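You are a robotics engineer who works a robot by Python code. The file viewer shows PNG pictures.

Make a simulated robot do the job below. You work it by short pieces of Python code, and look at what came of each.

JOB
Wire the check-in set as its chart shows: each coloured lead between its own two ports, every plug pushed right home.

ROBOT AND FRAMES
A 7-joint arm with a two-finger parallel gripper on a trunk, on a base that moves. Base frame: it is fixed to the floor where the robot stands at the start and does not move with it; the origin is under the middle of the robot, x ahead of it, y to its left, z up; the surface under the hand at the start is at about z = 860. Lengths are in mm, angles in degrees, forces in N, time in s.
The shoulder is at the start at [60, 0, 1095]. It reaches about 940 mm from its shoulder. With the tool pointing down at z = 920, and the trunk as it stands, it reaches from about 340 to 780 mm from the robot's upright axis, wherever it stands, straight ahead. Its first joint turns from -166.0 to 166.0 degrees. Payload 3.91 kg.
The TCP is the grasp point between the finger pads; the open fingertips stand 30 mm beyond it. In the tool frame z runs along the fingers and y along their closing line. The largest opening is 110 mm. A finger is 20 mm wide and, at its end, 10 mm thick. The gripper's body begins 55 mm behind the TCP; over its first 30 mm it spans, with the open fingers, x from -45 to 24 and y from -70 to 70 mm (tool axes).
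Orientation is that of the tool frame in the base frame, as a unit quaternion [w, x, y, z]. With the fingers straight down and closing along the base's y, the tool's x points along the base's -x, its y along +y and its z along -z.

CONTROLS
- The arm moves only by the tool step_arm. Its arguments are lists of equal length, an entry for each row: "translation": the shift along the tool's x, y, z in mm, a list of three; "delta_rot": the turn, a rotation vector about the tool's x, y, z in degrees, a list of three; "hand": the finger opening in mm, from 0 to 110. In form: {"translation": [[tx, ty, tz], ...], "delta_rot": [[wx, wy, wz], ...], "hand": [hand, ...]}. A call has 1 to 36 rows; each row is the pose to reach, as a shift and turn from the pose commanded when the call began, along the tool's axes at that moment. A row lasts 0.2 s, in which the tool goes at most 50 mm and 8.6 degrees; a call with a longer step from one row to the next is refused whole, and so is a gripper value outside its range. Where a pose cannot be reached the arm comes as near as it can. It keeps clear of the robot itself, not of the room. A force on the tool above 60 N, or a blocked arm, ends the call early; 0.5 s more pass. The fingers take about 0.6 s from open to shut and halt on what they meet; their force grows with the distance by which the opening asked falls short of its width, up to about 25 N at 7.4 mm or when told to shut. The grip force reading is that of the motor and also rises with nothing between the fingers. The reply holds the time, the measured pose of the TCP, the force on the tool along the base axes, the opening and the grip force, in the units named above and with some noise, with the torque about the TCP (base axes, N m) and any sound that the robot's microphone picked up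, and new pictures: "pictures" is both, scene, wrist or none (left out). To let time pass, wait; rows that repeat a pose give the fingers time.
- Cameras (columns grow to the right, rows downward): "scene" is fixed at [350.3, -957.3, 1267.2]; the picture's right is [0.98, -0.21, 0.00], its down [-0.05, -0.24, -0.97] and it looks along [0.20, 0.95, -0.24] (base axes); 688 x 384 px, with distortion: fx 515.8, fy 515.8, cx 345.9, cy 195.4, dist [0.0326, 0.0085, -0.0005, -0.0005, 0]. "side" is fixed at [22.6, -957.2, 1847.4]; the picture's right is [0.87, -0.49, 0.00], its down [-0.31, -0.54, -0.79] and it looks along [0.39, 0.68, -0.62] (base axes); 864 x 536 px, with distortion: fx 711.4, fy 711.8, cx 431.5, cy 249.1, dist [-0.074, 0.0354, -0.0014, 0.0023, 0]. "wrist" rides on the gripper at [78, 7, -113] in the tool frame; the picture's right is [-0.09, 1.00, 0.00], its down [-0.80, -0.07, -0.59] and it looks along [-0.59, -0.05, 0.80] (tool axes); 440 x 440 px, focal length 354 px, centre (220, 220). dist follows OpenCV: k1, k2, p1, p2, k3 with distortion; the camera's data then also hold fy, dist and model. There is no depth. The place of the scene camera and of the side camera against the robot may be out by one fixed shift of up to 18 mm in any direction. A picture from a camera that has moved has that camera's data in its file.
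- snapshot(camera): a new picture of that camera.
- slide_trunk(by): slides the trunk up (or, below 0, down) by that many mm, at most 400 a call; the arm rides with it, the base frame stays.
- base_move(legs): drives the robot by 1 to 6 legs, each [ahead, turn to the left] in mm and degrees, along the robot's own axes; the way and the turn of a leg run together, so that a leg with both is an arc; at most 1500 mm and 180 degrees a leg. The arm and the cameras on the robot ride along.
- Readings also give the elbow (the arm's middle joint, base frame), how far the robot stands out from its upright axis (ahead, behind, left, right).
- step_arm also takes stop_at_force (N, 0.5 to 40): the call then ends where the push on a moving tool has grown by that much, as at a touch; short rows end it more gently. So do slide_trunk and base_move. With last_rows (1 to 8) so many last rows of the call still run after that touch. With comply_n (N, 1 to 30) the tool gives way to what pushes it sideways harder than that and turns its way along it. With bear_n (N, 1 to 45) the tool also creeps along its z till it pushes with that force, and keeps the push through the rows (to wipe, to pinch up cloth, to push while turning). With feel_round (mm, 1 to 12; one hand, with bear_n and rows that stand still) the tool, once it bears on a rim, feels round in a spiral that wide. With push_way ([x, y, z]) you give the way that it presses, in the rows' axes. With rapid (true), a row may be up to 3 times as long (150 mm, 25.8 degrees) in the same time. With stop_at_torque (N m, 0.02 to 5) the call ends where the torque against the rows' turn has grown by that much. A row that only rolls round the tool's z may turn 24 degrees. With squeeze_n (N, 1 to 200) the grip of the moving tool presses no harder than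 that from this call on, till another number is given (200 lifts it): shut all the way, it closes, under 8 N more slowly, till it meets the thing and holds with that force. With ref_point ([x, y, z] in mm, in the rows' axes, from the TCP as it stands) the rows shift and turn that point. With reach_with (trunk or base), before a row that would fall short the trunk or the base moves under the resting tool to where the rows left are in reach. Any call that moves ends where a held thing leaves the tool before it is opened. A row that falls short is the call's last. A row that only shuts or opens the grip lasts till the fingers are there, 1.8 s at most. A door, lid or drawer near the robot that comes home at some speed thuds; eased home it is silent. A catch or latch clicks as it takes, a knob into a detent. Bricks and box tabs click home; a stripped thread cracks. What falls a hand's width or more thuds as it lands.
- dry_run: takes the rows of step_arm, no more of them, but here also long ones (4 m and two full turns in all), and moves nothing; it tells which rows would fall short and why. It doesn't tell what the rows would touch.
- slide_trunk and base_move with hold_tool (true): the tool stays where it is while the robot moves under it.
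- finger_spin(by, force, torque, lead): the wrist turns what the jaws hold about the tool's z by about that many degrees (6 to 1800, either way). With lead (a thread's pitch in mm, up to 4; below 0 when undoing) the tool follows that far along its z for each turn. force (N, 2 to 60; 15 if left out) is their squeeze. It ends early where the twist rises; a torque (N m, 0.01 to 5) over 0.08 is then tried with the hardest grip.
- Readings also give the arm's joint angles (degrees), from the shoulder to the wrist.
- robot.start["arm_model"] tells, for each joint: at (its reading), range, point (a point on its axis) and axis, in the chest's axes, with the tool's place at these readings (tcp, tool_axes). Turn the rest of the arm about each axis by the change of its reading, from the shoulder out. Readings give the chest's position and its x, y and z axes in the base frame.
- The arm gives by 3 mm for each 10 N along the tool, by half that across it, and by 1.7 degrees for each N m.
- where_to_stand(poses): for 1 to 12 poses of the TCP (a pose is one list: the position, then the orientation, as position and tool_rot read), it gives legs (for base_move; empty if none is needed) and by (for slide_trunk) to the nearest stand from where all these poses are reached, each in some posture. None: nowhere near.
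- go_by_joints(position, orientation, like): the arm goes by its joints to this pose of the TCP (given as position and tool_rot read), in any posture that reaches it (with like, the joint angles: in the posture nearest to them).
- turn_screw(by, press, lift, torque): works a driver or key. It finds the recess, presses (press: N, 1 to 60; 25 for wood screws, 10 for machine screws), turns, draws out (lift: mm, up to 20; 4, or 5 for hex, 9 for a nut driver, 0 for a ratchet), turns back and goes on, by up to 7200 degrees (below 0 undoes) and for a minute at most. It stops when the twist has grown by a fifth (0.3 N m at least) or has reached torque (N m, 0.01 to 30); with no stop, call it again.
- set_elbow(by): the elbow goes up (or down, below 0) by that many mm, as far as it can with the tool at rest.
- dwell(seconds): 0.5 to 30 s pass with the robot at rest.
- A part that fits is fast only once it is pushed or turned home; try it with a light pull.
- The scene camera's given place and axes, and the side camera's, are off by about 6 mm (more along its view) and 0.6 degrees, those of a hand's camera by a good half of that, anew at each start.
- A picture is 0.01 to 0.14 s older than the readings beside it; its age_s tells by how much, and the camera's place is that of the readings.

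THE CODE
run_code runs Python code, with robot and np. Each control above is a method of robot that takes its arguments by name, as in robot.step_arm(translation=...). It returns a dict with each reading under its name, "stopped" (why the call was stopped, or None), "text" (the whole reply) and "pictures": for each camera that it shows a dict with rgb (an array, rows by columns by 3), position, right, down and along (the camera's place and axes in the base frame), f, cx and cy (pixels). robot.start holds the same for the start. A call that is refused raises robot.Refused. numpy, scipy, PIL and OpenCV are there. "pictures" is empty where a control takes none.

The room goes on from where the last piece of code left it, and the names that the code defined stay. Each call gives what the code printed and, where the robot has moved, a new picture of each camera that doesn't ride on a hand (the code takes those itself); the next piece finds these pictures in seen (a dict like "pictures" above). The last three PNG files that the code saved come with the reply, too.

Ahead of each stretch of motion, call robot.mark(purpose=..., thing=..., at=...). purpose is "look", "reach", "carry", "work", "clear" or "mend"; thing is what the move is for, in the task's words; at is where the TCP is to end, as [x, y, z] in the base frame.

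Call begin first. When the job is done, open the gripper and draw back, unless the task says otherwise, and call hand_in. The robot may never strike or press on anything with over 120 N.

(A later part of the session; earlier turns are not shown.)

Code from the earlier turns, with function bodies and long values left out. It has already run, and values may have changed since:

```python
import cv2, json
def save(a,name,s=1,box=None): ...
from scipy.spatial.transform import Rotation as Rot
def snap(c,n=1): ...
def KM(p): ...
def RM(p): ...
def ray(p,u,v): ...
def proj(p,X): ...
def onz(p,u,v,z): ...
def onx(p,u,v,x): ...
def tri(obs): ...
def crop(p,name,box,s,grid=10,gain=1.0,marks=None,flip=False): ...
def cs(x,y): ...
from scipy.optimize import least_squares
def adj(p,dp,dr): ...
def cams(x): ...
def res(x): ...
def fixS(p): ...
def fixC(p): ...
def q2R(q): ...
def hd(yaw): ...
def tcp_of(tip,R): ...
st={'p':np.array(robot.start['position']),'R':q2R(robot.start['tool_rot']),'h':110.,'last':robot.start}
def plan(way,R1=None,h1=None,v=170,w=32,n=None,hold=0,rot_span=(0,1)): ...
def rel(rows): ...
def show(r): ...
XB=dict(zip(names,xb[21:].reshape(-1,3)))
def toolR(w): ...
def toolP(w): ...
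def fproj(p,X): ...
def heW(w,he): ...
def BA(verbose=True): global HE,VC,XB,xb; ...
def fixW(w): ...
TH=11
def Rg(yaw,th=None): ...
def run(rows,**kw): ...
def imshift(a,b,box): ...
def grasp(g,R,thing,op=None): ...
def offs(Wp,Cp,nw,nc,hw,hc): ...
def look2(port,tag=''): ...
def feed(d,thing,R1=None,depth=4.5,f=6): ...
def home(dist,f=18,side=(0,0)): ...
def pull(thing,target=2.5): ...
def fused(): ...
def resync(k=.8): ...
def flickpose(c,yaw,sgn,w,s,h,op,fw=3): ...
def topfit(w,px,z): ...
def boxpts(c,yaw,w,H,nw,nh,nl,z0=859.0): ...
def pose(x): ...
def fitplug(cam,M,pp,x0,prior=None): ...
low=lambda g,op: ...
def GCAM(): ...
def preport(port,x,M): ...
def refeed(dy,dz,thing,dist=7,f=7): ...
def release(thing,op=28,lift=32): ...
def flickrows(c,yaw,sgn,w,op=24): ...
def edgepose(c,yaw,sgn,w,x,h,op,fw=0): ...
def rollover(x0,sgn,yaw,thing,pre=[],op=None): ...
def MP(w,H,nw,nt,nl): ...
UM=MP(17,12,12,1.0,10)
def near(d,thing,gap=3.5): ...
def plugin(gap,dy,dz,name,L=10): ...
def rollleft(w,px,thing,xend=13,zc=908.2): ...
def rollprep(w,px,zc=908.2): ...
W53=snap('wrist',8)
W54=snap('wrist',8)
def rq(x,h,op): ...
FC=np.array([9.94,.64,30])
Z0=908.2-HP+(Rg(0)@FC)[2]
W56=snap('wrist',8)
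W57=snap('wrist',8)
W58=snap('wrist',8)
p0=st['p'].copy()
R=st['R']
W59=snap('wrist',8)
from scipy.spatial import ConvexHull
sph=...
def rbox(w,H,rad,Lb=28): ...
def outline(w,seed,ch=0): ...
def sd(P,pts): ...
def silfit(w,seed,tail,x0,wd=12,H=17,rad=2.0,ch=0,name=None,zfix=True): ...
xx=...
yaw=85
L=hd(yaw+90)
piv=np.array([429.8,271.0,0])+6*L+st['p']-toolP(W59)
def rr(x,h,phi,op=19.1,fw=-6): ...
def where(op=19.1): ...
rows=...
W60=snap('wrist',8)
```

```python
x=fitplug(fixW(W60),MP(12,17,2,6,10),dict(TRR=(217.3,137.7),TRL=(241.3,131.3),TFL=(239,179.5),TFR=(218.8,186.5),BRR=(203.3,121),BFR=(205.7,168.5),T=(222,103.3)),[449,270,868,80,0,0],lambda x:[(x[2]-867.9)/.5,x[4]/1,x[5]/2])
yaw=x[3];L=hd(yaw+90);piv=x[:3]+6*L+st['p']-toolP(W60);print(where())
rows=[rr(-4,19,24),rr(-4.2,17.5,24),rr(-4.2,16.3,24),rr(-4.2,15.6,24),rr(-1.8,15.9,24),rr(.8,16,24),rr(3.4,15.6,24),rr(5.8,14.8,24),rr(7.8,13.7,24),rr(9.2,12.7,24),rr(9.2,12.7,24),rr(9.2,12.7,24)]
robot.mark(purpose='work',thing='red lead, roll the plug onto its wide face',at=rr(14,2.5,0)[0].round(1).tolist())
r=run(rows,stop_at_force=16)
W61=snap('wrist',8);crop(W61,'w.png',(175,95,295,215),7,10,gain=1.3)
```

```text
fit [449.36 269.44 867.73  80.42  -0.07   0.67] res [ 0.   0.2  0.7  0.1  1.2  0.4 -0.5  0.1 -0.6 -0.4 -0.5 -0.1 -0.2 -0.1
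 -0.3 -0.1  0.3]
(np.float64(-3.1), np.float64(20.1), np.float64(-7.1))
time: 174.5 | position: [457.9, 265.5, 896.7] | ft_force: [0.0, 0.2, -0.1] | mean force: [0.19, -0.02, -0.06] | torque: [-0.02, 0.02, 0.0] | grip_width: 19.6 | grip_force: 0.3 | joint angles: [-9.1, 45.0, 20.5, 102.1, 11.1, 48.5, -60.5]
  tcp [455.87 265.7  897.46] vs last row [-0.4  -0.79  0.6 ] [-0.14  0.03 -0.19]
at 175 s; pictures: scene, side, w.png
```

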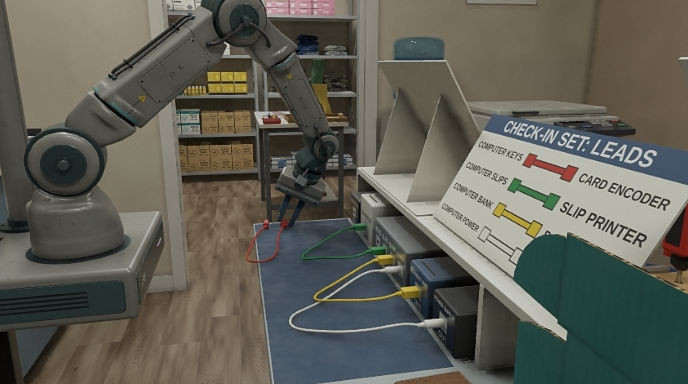

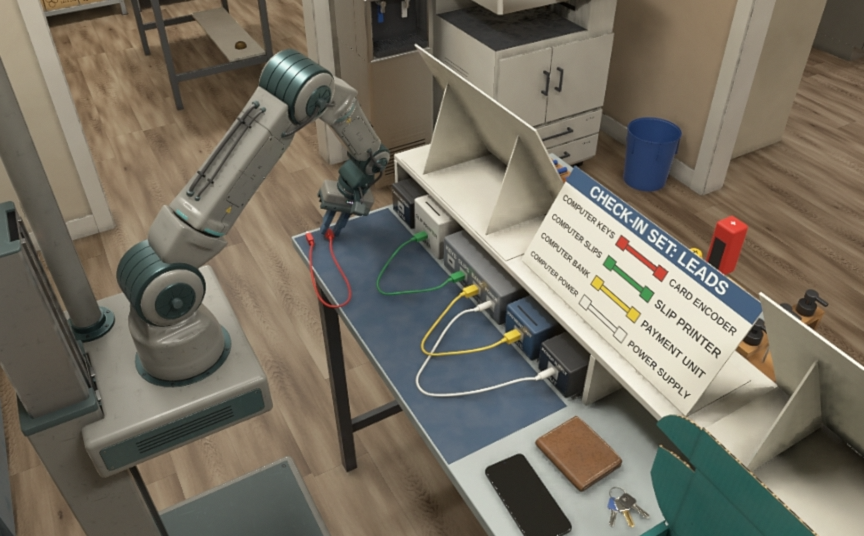

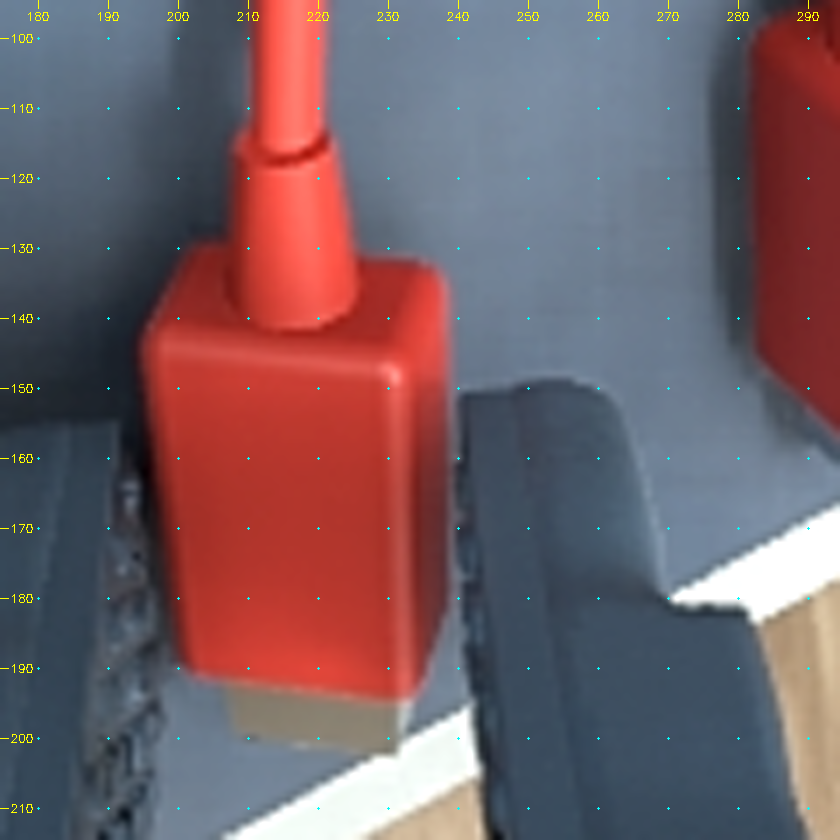

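```python
p0=st['p'].copy();R=st['R']
rows=[(p0,R,16.2),(p0,R,16.2)]+[rr(x_,h_,f_,16.2) for x_,h_,f_ in[(8.8,10.9,22),(10,9.4,18.5),(11.2,7.8,14.5),(12.3,6.1,10),(13.2,4.4,5.5),(13.7,3,2),(14,2.2,0),(14,2.2,0)]]
robot.mark(purpose='work',thing='red lead, roll the plug onto its wide face',at=rows[-1][0].round(1).tolist())
r=run(rows,stop_at_force=14)
print('corner h',(fused()+st['tR']@(FC+[0,8.5,0]))[2]-Z0)
W62=snap('wrist',8);crop(W62,'w.png',(175,105,295,225),7,10,gain=1.3);crop(W62,'w2.png',(0,0,440,300),3,20)
```

```text
time: 176.9 | position: [440.8, 268.9, 894.8] | ft_force: [-0.2, -0.3, 2.9] | torque: [0.03, 0.01, 0.0] | grip_width: 16.6 | grip_force: 3.1 | joint angles: [-21.5, 34.7, 12.3, 118.4, 3.3, 20.5, -51.9]
  tcp [439.8  269.2  894.66] vs last row [ 1.35 -0.3   1.26] [-0.24  0.08 -0.16]
corner h 3.55586547846724
at 177 s; pictures: scene, side, w.png, w2.png
```

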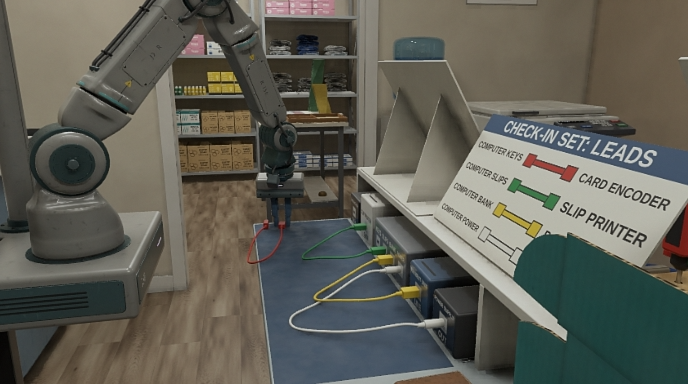

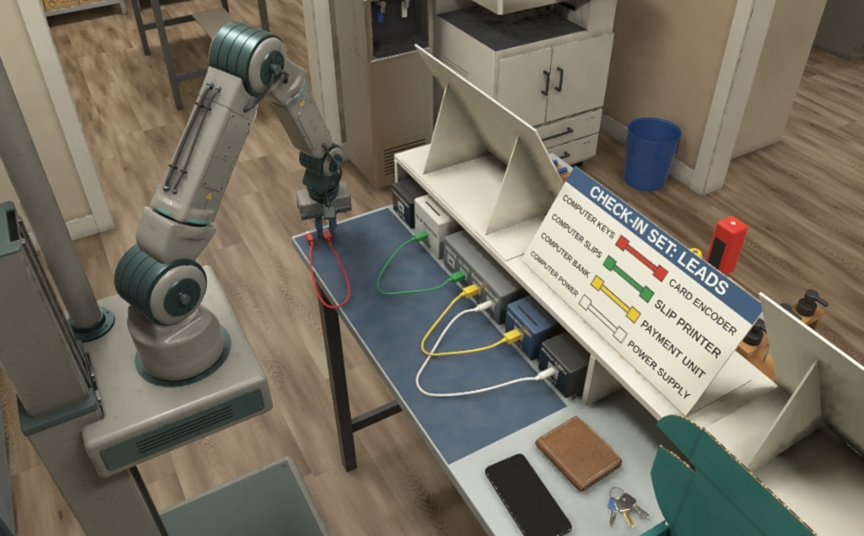

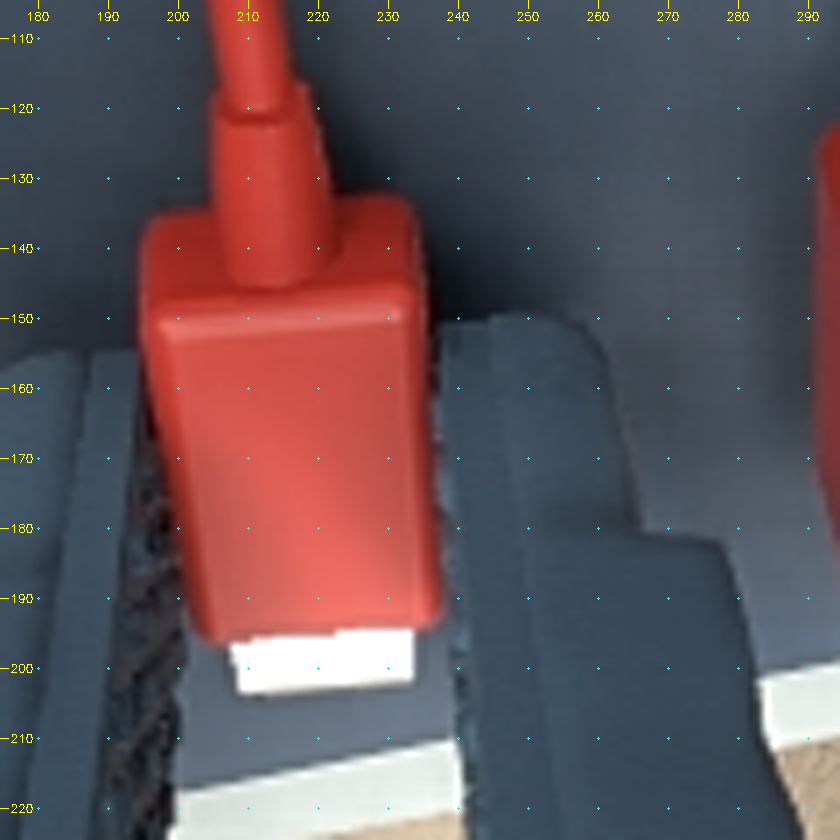

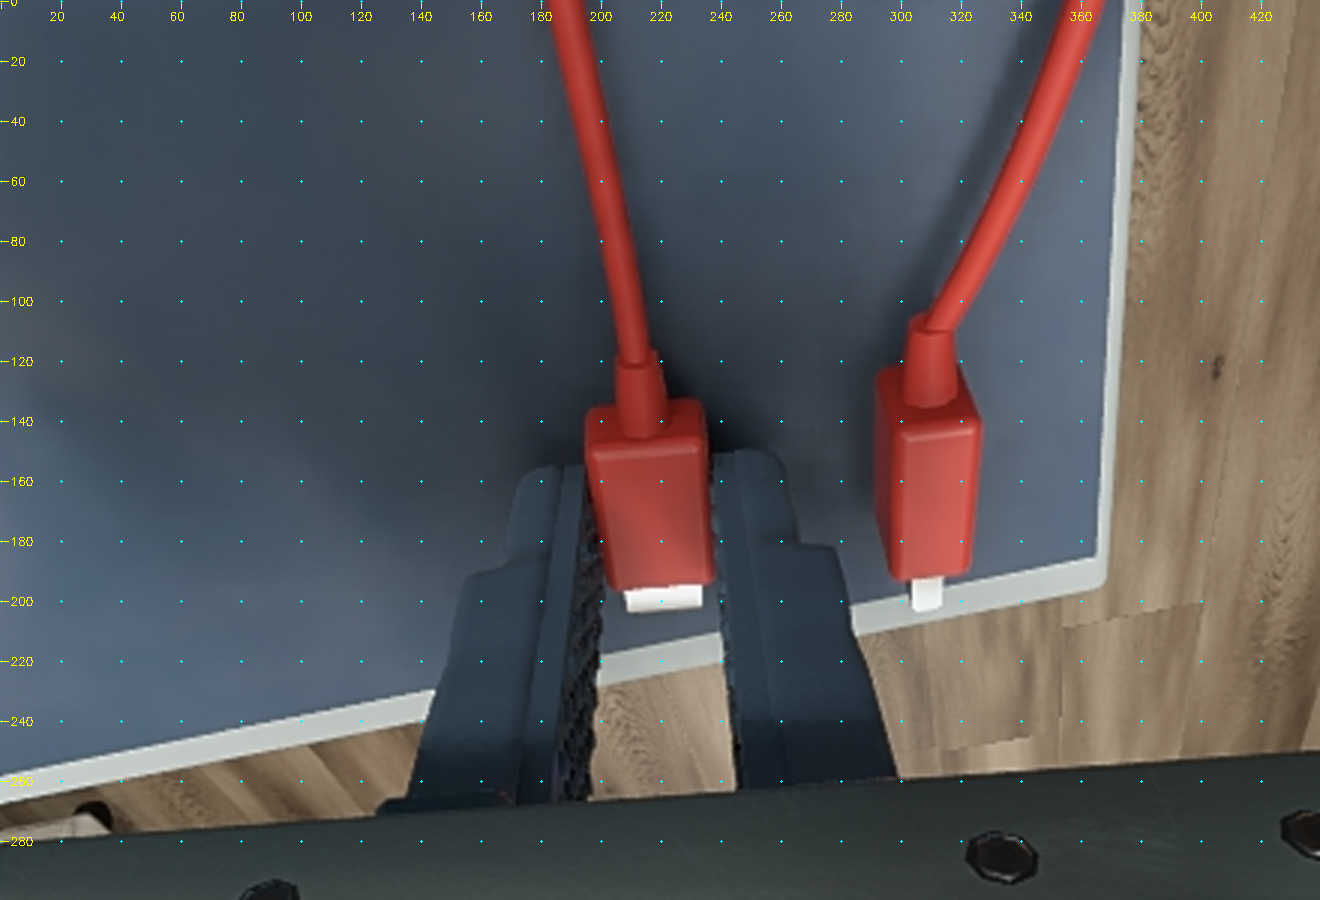

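```python
xg=fitplug(GCAM(),UM,dict(TRR=(194.5,150),TRL=(235.3,147.5),TFL=(237.8,194.3),TFR=(202.3,197),BRL=(233.5,132),BRR=(195,135.3),NR=(208.6,203.7),NL=(233.7,202),T=(212,118.8)),[2,0,-29,0,0,0],lambda x:[(x[4]-1.5)/1,(x[2]+29.3)/.7])
print('finger front corner',Rg(0)@[-10,0,30],'body front',xg[0]+14)
p0=st['p'].copy();R=st['R'];h=hd(yaw)
robot.mark(purpose='reach',thing='red lead, plug for the computer',at=(p0-[0,0,1.3]-2*h).round(1).tolist())
r=run([(p0-[0,0,.7]-.9*h,R,16.2),(p0-[0,0,1.4]-1.8*h,R,16.2),(p0-[0,0,2.1]-2.6*h,R,16.2),(p0-[0,0,2.1]-2.6*h,R,16.2),(p0-[0,0,1.3]-2.6*h,R,16.2),(p0-[0,0,1.3]-2.6*h,R,0),(p0-[0,0,1.3]-2.6*h,R,0)])
print('corner h',(fused()+st['tR']@(FC+[0,8.5,0]))[2]-Z0)
W63=snap('wrist',8);crop(W63,'w.png',(175,105,275,225),8,10,gain=1.3)
```

```text
fit [  1.72  -0.13 -29.66  -0.56   2.29  -0.03] res [-0.2  0.7  0.  -0.1  0.1 -0.5 -0.4 -0.5  0.4 -0.5 -0.2 -0.6  0.6  1.
 -0.3  1.   0.1 -0.1  0.8 -0.5]
finger front corner [ 15.54   0.   -27.54] body front 15.723133746021624
time: 178.7 | position: [439.6, 267.2, 892.9] | ft_force: [0.4, -0.1, 1.2] | mean force: [-0.32, -0.07, 0.68] | torque: [-0.03, -0.01, -0.01] | grip_width: 16.0 | grip_force: 23.0 | joint angles: [-21.0, 34.9, 12.6, 118.6, 3.3, 20.1, -52.4]
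  tcp [438.89 267.26 892.97] vs last row [0.88 0.32 0.87] [-0.04  0.15 -0.1 ]
corner h 1.7606513027500341
at 179 s; pictures: scene, side, w.png
```

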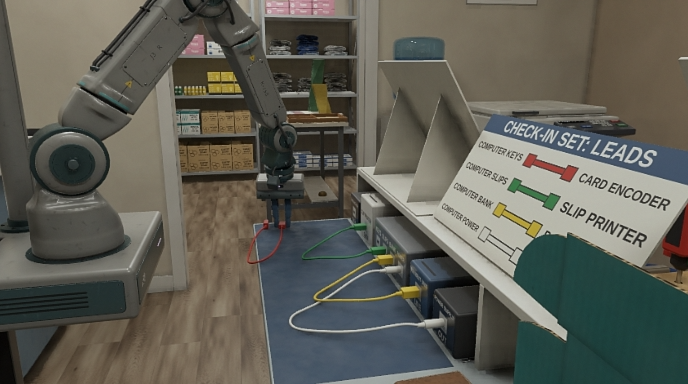

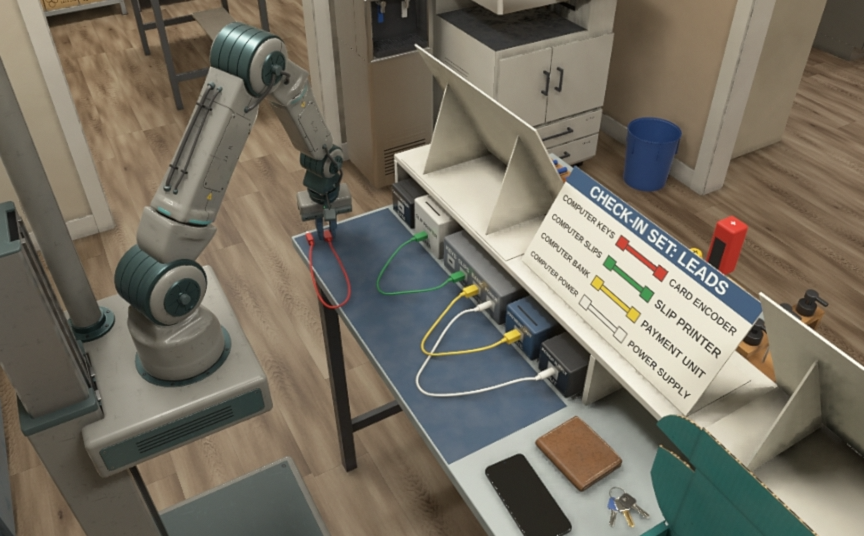

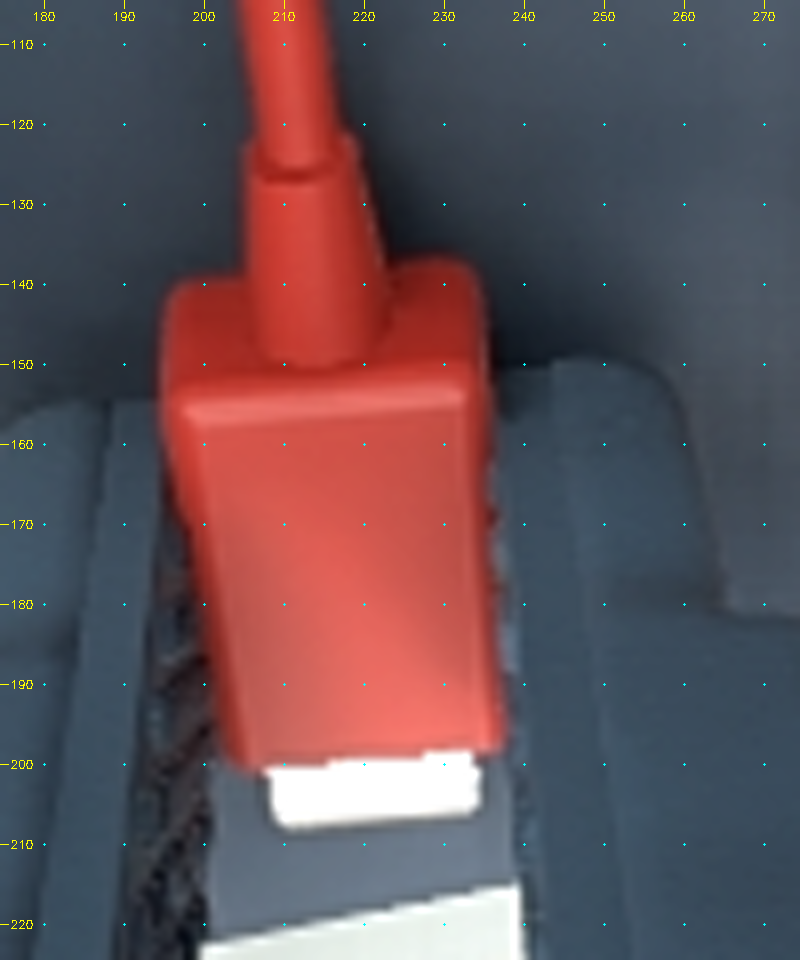

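```python
resync(.6)
xg=fitplug(GCAM(),UM,dict(TRR=(194.5,155.3),TRL=(235.7,152.7),TFL=(237.5,198.3),TFR=(202,201.3),BRL=(234,136.2),BRR=(195,139.7),NR=(208.5,208),NL=(234.3,206.3),T=(211.8,123.5)),[2,0,-29,0,0,0],lambda x:[(x[4]-1.5)/1,(x[2]+27.3)/.5])
xg[4]-=1.5
R=Rg(0,TH+max(0,xg[4])*.6);port=np.array([617.4,21.4,893.8]);g=port-[9,0,0]-R@Rg(0).T@(xg[:3]+pose(xg)@[24,0,0])
robot.mark(purpose='carry',thing='red lead, plug to COMPUTER KEYS',at=g.round(1).tolist())
r=run(plan([st['p']+[14,-8,22],[505,200,938],[532,100,945],[552,32,930],g],R,0,v=120,w=38,hold=1,rot_span=(.3,.9)));resync(.7)
W64,C64=preport(port,xg,UM)
```

```text
fit [  2.46  -0.21 -27.45  -0.56   2.47   0.06] res [-0.3  0.3 -0.2 -0.3  0.6 -0.1 -0.1 -0.4  0.1 -0.2 -0.3 -0.6  0.7  0.8
 -0.8  0.8  0.4  0.1  1.  -0.3]
time: 183.6 | position: [582.9, 21.2, 922.0] | ft_force: [0.5, -0.2, -1.1] | torque: [-0.01, 0.06, -0.03] | grip_width: 16.0 | grip_force: 22.7 | joint angles: [-13.9, 35.6, -14.3, 110.0, 18.1, 24.4, -12.6]
  tcp [580.25  22.16 920.92] vs last row [-1.42  0.31 -0.47] [-0.24 -0.23 -0.14]
port [617.4  21.4 893.8] nose [607.09  21.53 893.44] tail [559.09  22.12 893.57]
at 184 s; pictures: scene, side, w.png, c.png
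```

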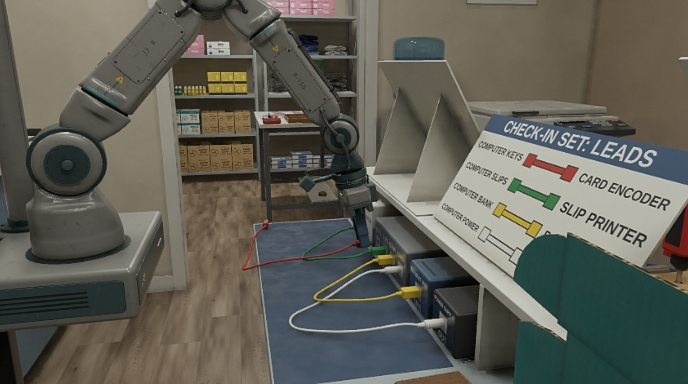

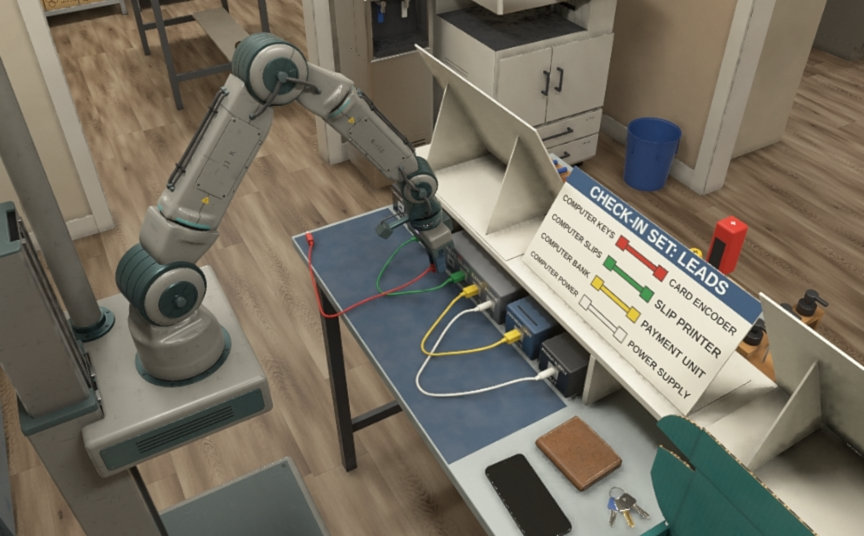

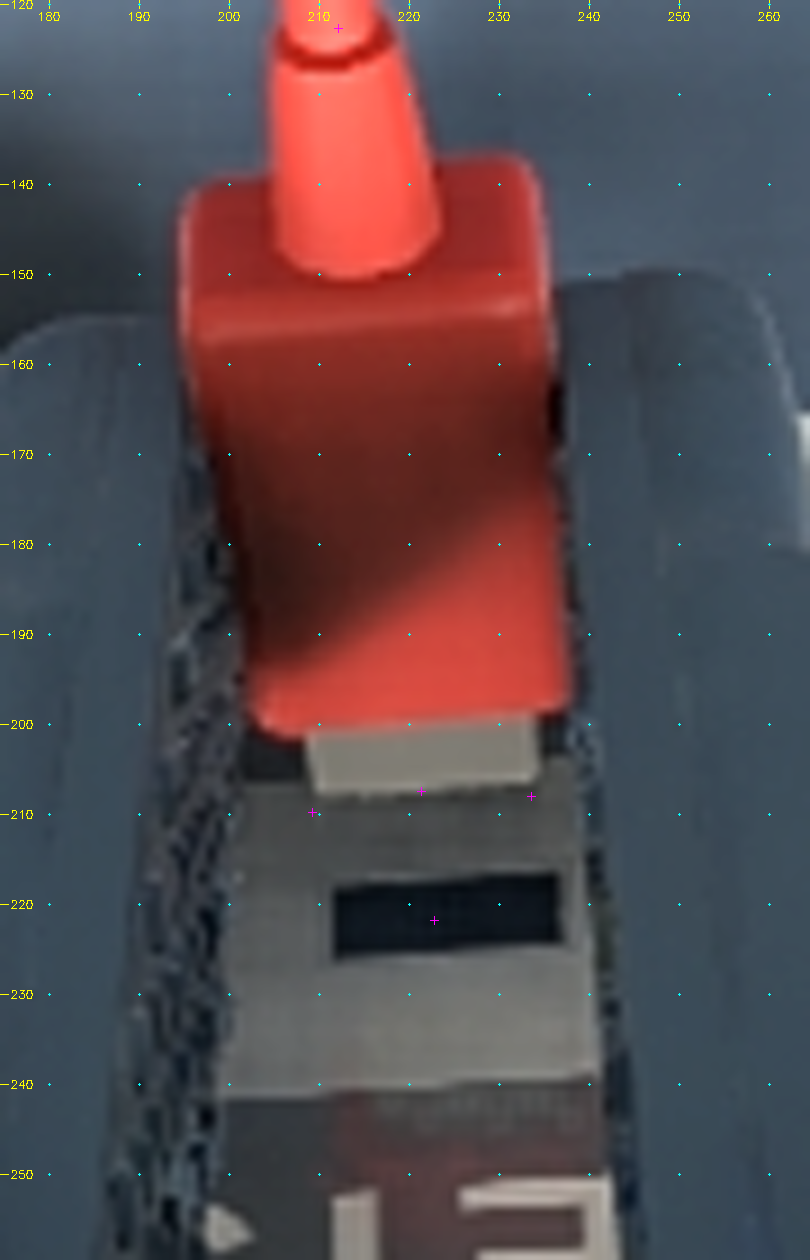

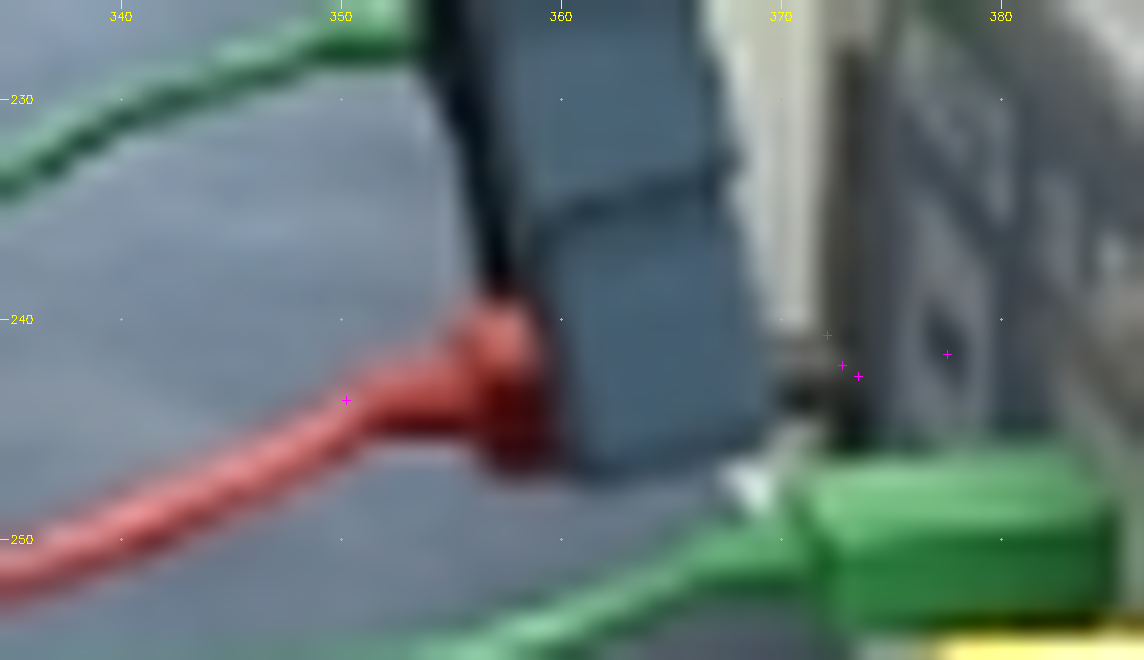

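```python
d=offs(W64,C64,(221.7,205.8),(372.6,242.4),(224.1,221.2),(377.4,241.35))
assert abs(d[1])<3 and abs(d[2])<3
W65=near(d,'red lead, plug into COMPUTER KEYS')
C65=snap('scene',20);crop(C65,'c.png',(352,230,387,254),28,10,gain=2.2)
```

```text
nose [606.69  21.77 892.76] [0.0, 0.0] port [616.77  22.1  894.01] [0.2, 0.2] d [10.08  0.33  1.25] nose in tool [-20.12  -0.2   32.98]
time: 184.7 | position: [589.0, 20.5, 922.9] | ft_force: [-0.8, 0.2, 0.3] | torque: [0.02, -0.04, 0.02] | grip_width: 16.0 | grip_force: 23.2 | joint angles: [-13.7, 36.2, -14.4, 108.4, 17.9, 25.5, -12.5]
  tcp [588.45  19.92 923.02] vs last row [ 0.72 -2.24  0.33] [-0.08 -0.12 -0.01]
at 185 s; pictures: scene, side, w.png, c.png
```

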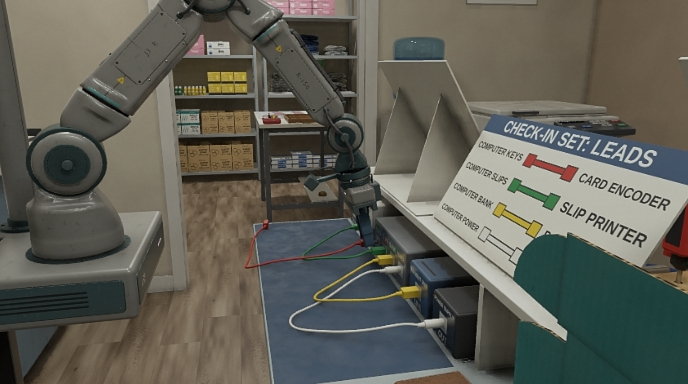

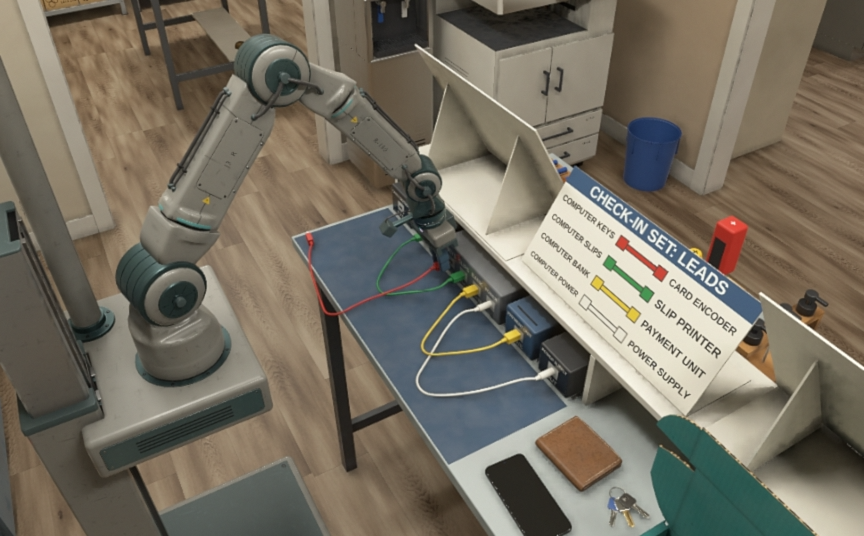

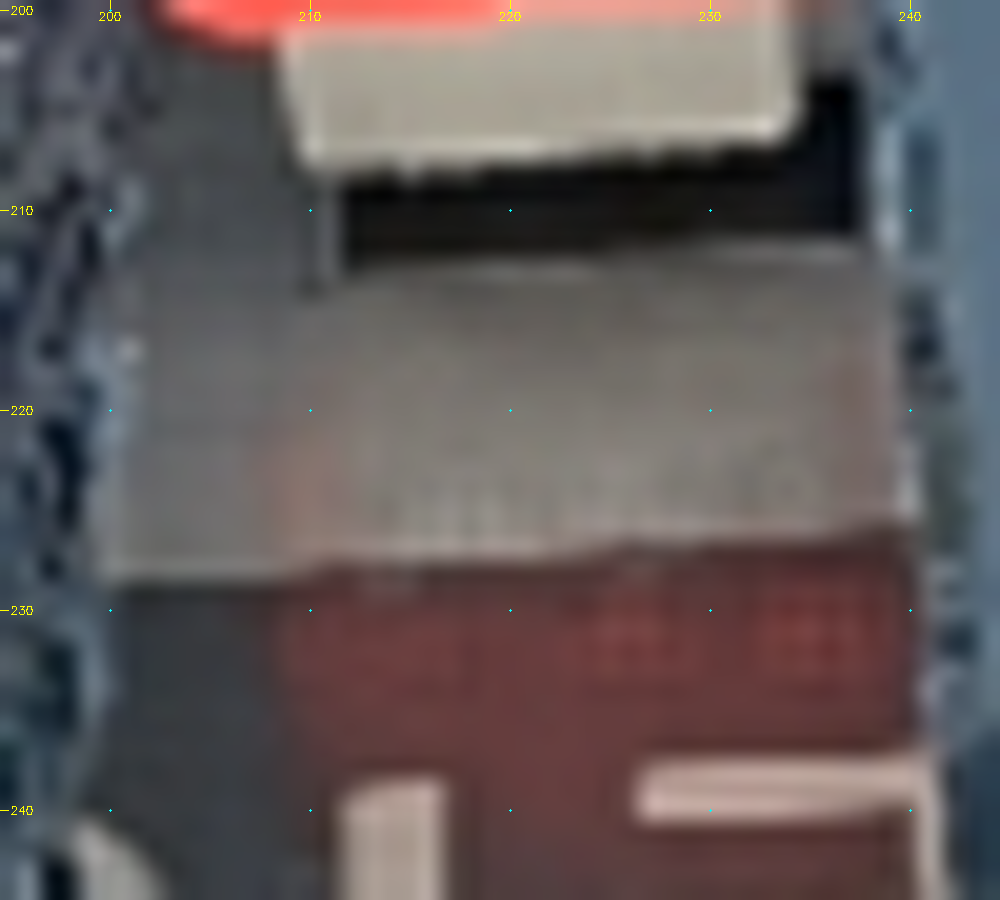

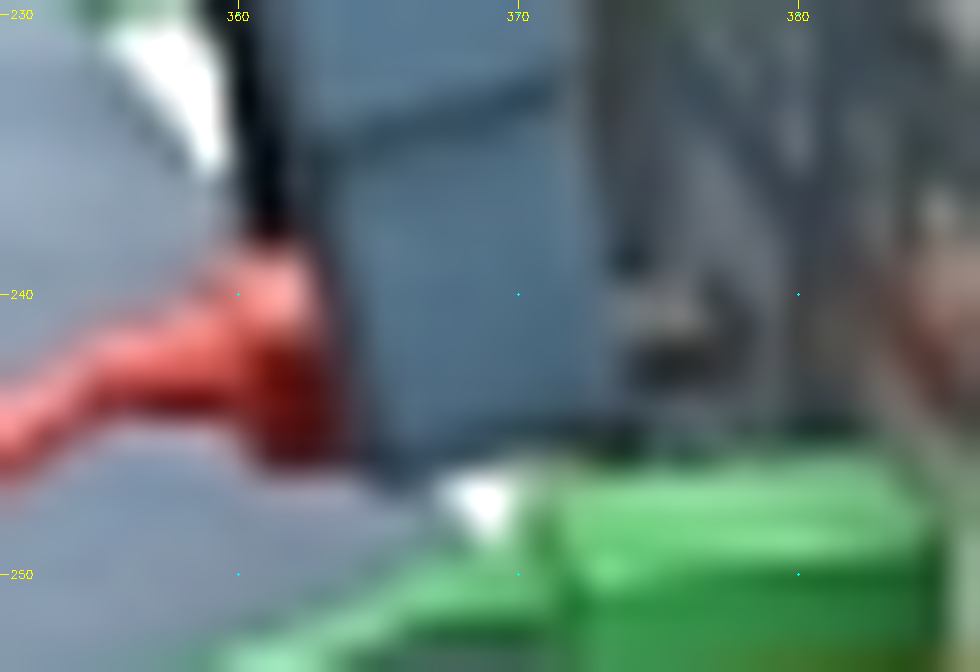

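```python
def plugin(gap,dy,dz,name,L=10):
    st['face']=st['tp']+[gap,0,0]
    p0=st['p'].copy();R=st['R']
    robot.mark(purpose='work',thing=name,at=(p0+[gap+L,dy,dz]).round(1).tolist())
    dist=gap+5
    r=run([(p0+[x,dy,dz],R,0) for x in np.linspace(0,dist,int(round(dist/1.3))+1)[(1 if gap>3 else 0):]],stop_at_force=8)
    dep=st['tp'][0]-st['face'][0];print('depth',round(dep,1))
    if r['stopped'] and dep<2.8: return False
    r,dep=home(L+1 if not r['stopped'] else L+6-dep)
    if 'snap' not in r['text']: return False
    r,sh=pull(name+', light pull',4);return True
ok=plugin(2.0,1.0,-.2,'red lead, plug into COMPUTER KEYS')
W66,C66=look2(XB['KEYS'])
S66=snap('side',12);crop(S66,'s.png',(285,215,385,325),9,10,gain=1.3)
```

```text
time: 186.2 | position: [593.5, 21.9, 923.3] | ft_force: [-3.7, 0.3, -1.1] | torque: [0.01, 0.12, 0.0] | grip_width: 16.0 | grip_force: 23.0 | joint angles: [-13.9, 36.7, -14.5, 107.3, 17.8, 26.2, -12.2]
  tcp [592.93  21.97 922.18] vs last row [-1.8  -1.19 -0.3 ] [-0.16  0.14  0.04]
depth 2.5
time: 188.2 | position: [601.1, 21.6, 923.2] | ft_force: [-14.2, -0.2, 3.2] | torque: [0.01, 0.3, -0.01] | grip_width: 16.0 | grip_force: 23.3 | joint angles: [-13.7, 37.9, -14.7, 104.9, 17.6, 28.2, -11.8] | heard: snap
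  tcp [601.41  22.64 923.52] vs last row [-4.31 -0.52  1.03] [-0.05  0.75  0.04]
depth 11.0
time: 189.1 | position: [600.6, 21.7, 922.8] | ft_force: [2.8, -0.9, -0.3] | mean force: [3.12, -0.25, -1.03] | torque: [-0.01, -0.04, 0.01] | grip_width: 16.0 | grip_force: 23.2 | joint angles: [-13.8, 37.3, -14.5, 106.3, 17.7, 26.3, -12.0]
  tcp [599.8  22.  922.1] vs last row [ 2.95 -1.16 -0.39] [-0.13 -0.28 -0.03]
panel shift px [-0.07  0.7 ]
at 189 s; pictures: scene, side, w.png, c.png, s.png
```

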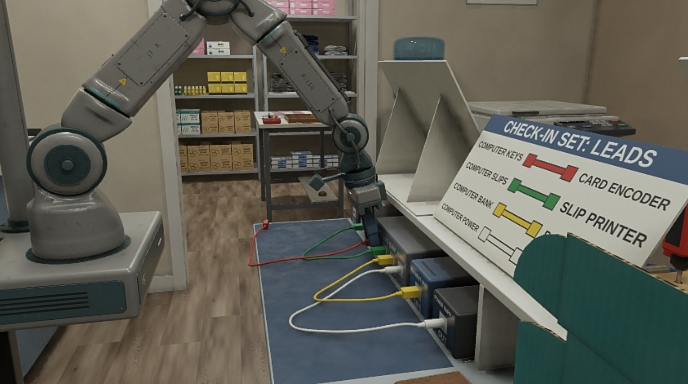

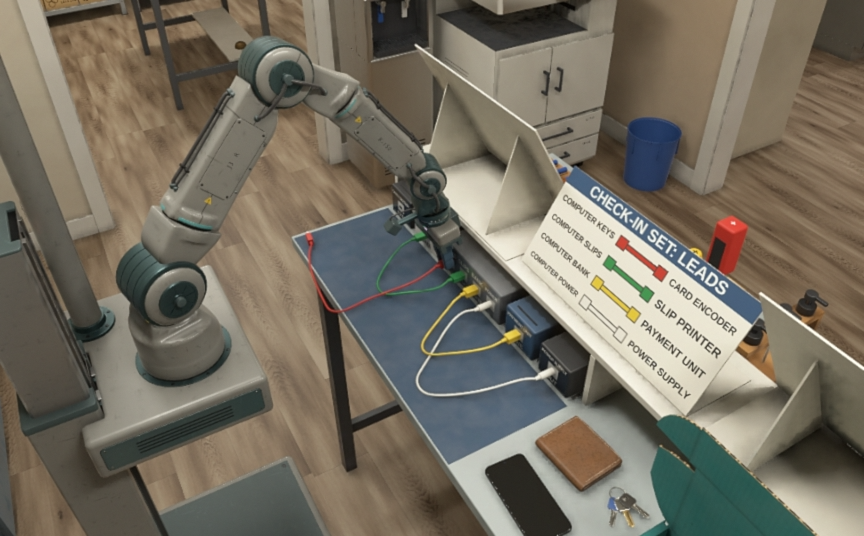

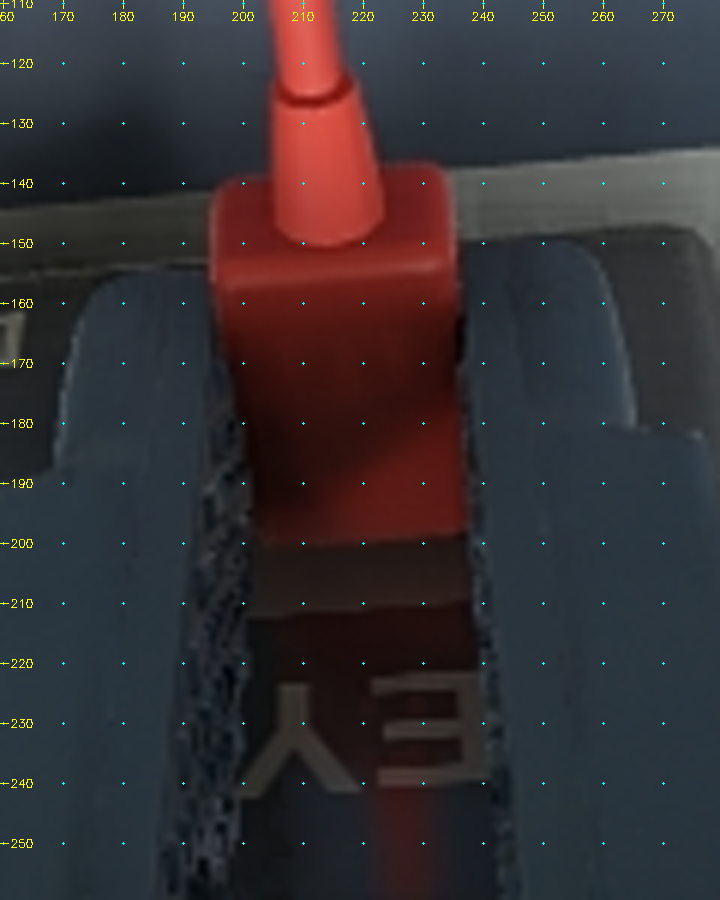

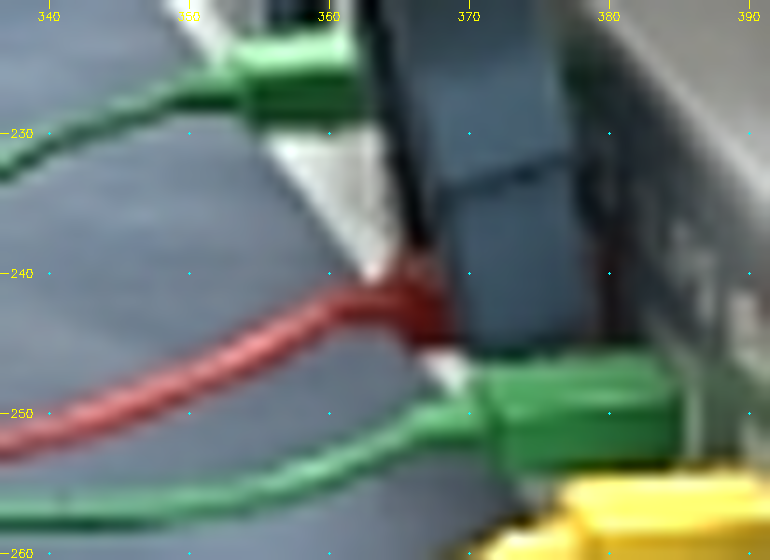

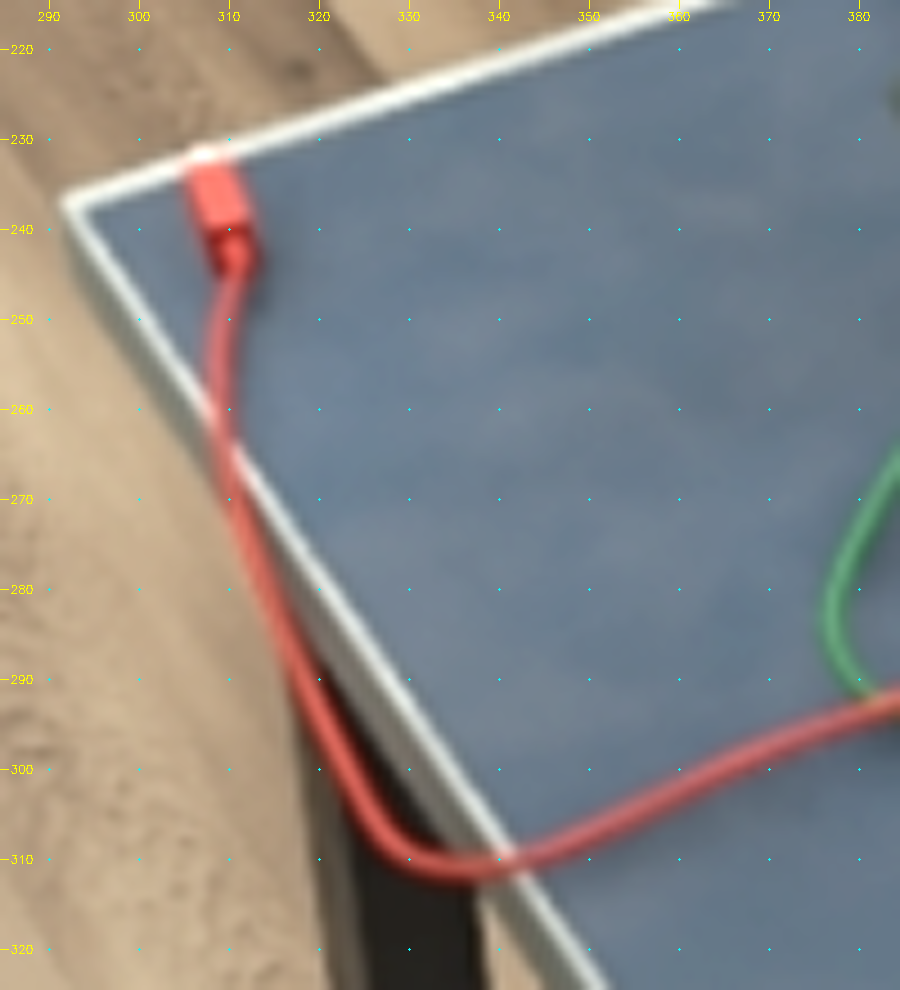

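```python
up=release('red lead, plug in KEYS',28)
print(up, st['p'], st['h'])
```

```text
time: 191.4 | position: [592.3, 22.4, 953.9] | ft_force: [0.3, 0.2, -0.4] | torque: [0.01, 0.01, -0.03] | grip_width: 28.0 | grip_force: 0.1 | joint angles: [-15.4, 33.2, -16.2, 107.1, 16.0, 29.9, -10.4]
  tcp [591.81  22.88 955.13] vs last row [-0.08 -0.38  1.31] [-0.31 -0.05 -0.1 ]
[591.9   23.26 953.82] [591.6   22.98 954.24] 28
at 191 s; pictures: scene, side
```

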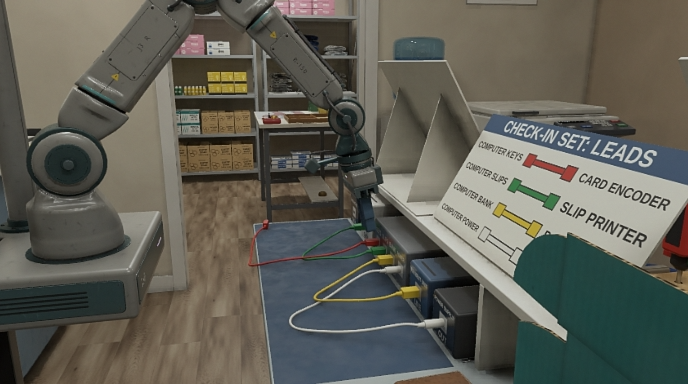

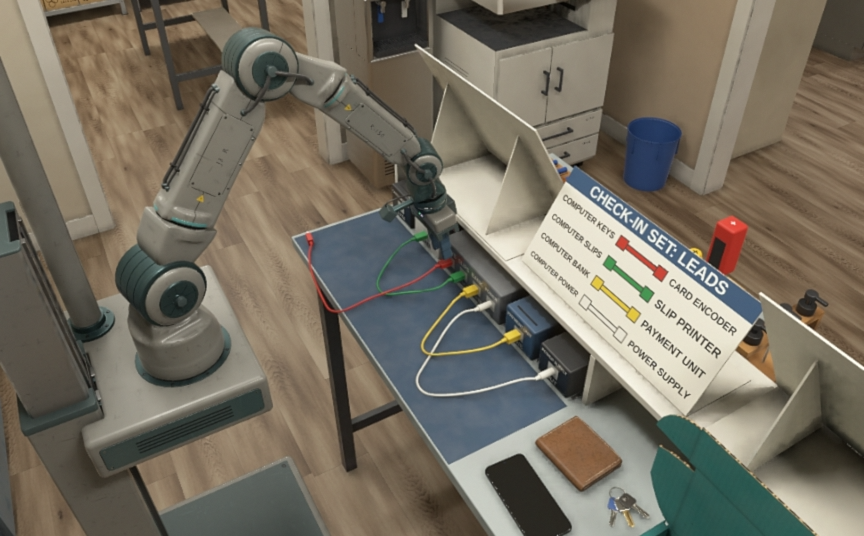

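```python
S=snap('side',10);C=snap('scene',10)
crop(S,'s.png',(285,220,345,270),16,10,gain=1.3)
crop(C,'c.png',(245,210,290,245),20,10,gain=1.5)
print(FC, Z0)
print(XB,UM)
```

```text
[ 9.94  0.64 30.  ] 859.8545430825272
{'BANK': array([617.89, -78.12, 893.73]), 'Ba': array([618.3 , -92.35, 881.62]), 'Bd': array([618.11, -92.24, 906.02]), 'ENC': array([617.78, 247.35, 894.4 ]), 'KEYS': array([617.86,  22.07, 893.74]), 'LINE': array([ 617.8 , -223.01,  893.18]), 'OUT': array([ 618.14, -328.82,  891.91]), 'POWER': array([ 617.76, -128.23,  893.75]), 'PRN': array([617.29, 126.31, 895.49]), 'Pa': array([ 617.58, -142.37,  882.23]), 'Pb': array([ 617.91, -113.91,  881.87]), 'Pc': array([ 618.24, -113.95,  905.95]), 'Pd': array([ 618.41, -142.31,  905.39]), 'SLIPS': array([617.74, -28.2 , 893.73]), 'matFL': array([614.78, 309.88, 856.79]), 'matFR': array([ 612.29, -383.34,  856.76]), 'matNL': array([374.59, 311.91, 856.8 ]), 'w1b': array([494.87, -70.98, 863.28]), 'w1f': array([516.75, -40.61, 865.32]), 'w1r': array([500.82, -63.07, 864.27]), 'w1t': array([521.93, -32.63, 864.03]), 'w2b': array([527.26, -93.91, 863.2 ]), 'w2f': array([549.29, -63.16, 864.95]), 'w2r': array([532.85, -86.05, 864.65]), 'w2t': array([554.51, -55.77, 863.84]), 'y1top': array([ 523.35, -194.57,  874.23]), 'y2top': array([ 559.11, -212.78,  873.34])} {'TRR': (-13.35, -8.35, 5.4), 'TRL': (-13.35, 8.35, 5.4), 'TFL': (13.35, 8.35, 5.4), 'TFR': (13.35, -8.35, 5.4), 'BRR': (-13.35, -8.35, -5.4), 'BRL': (-13.35, 8.35, -5.4), 'BFL': (13.35, 8.35, -5.4), 'BFR': (13.35, -8.35, -5.4), 'NL': (24, 6.0, 1.0), 'NR': (24, -6.0, 1.0), 'T': (-24, 0, 0)}
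at 191 s; pictures: s.png, c.png
```

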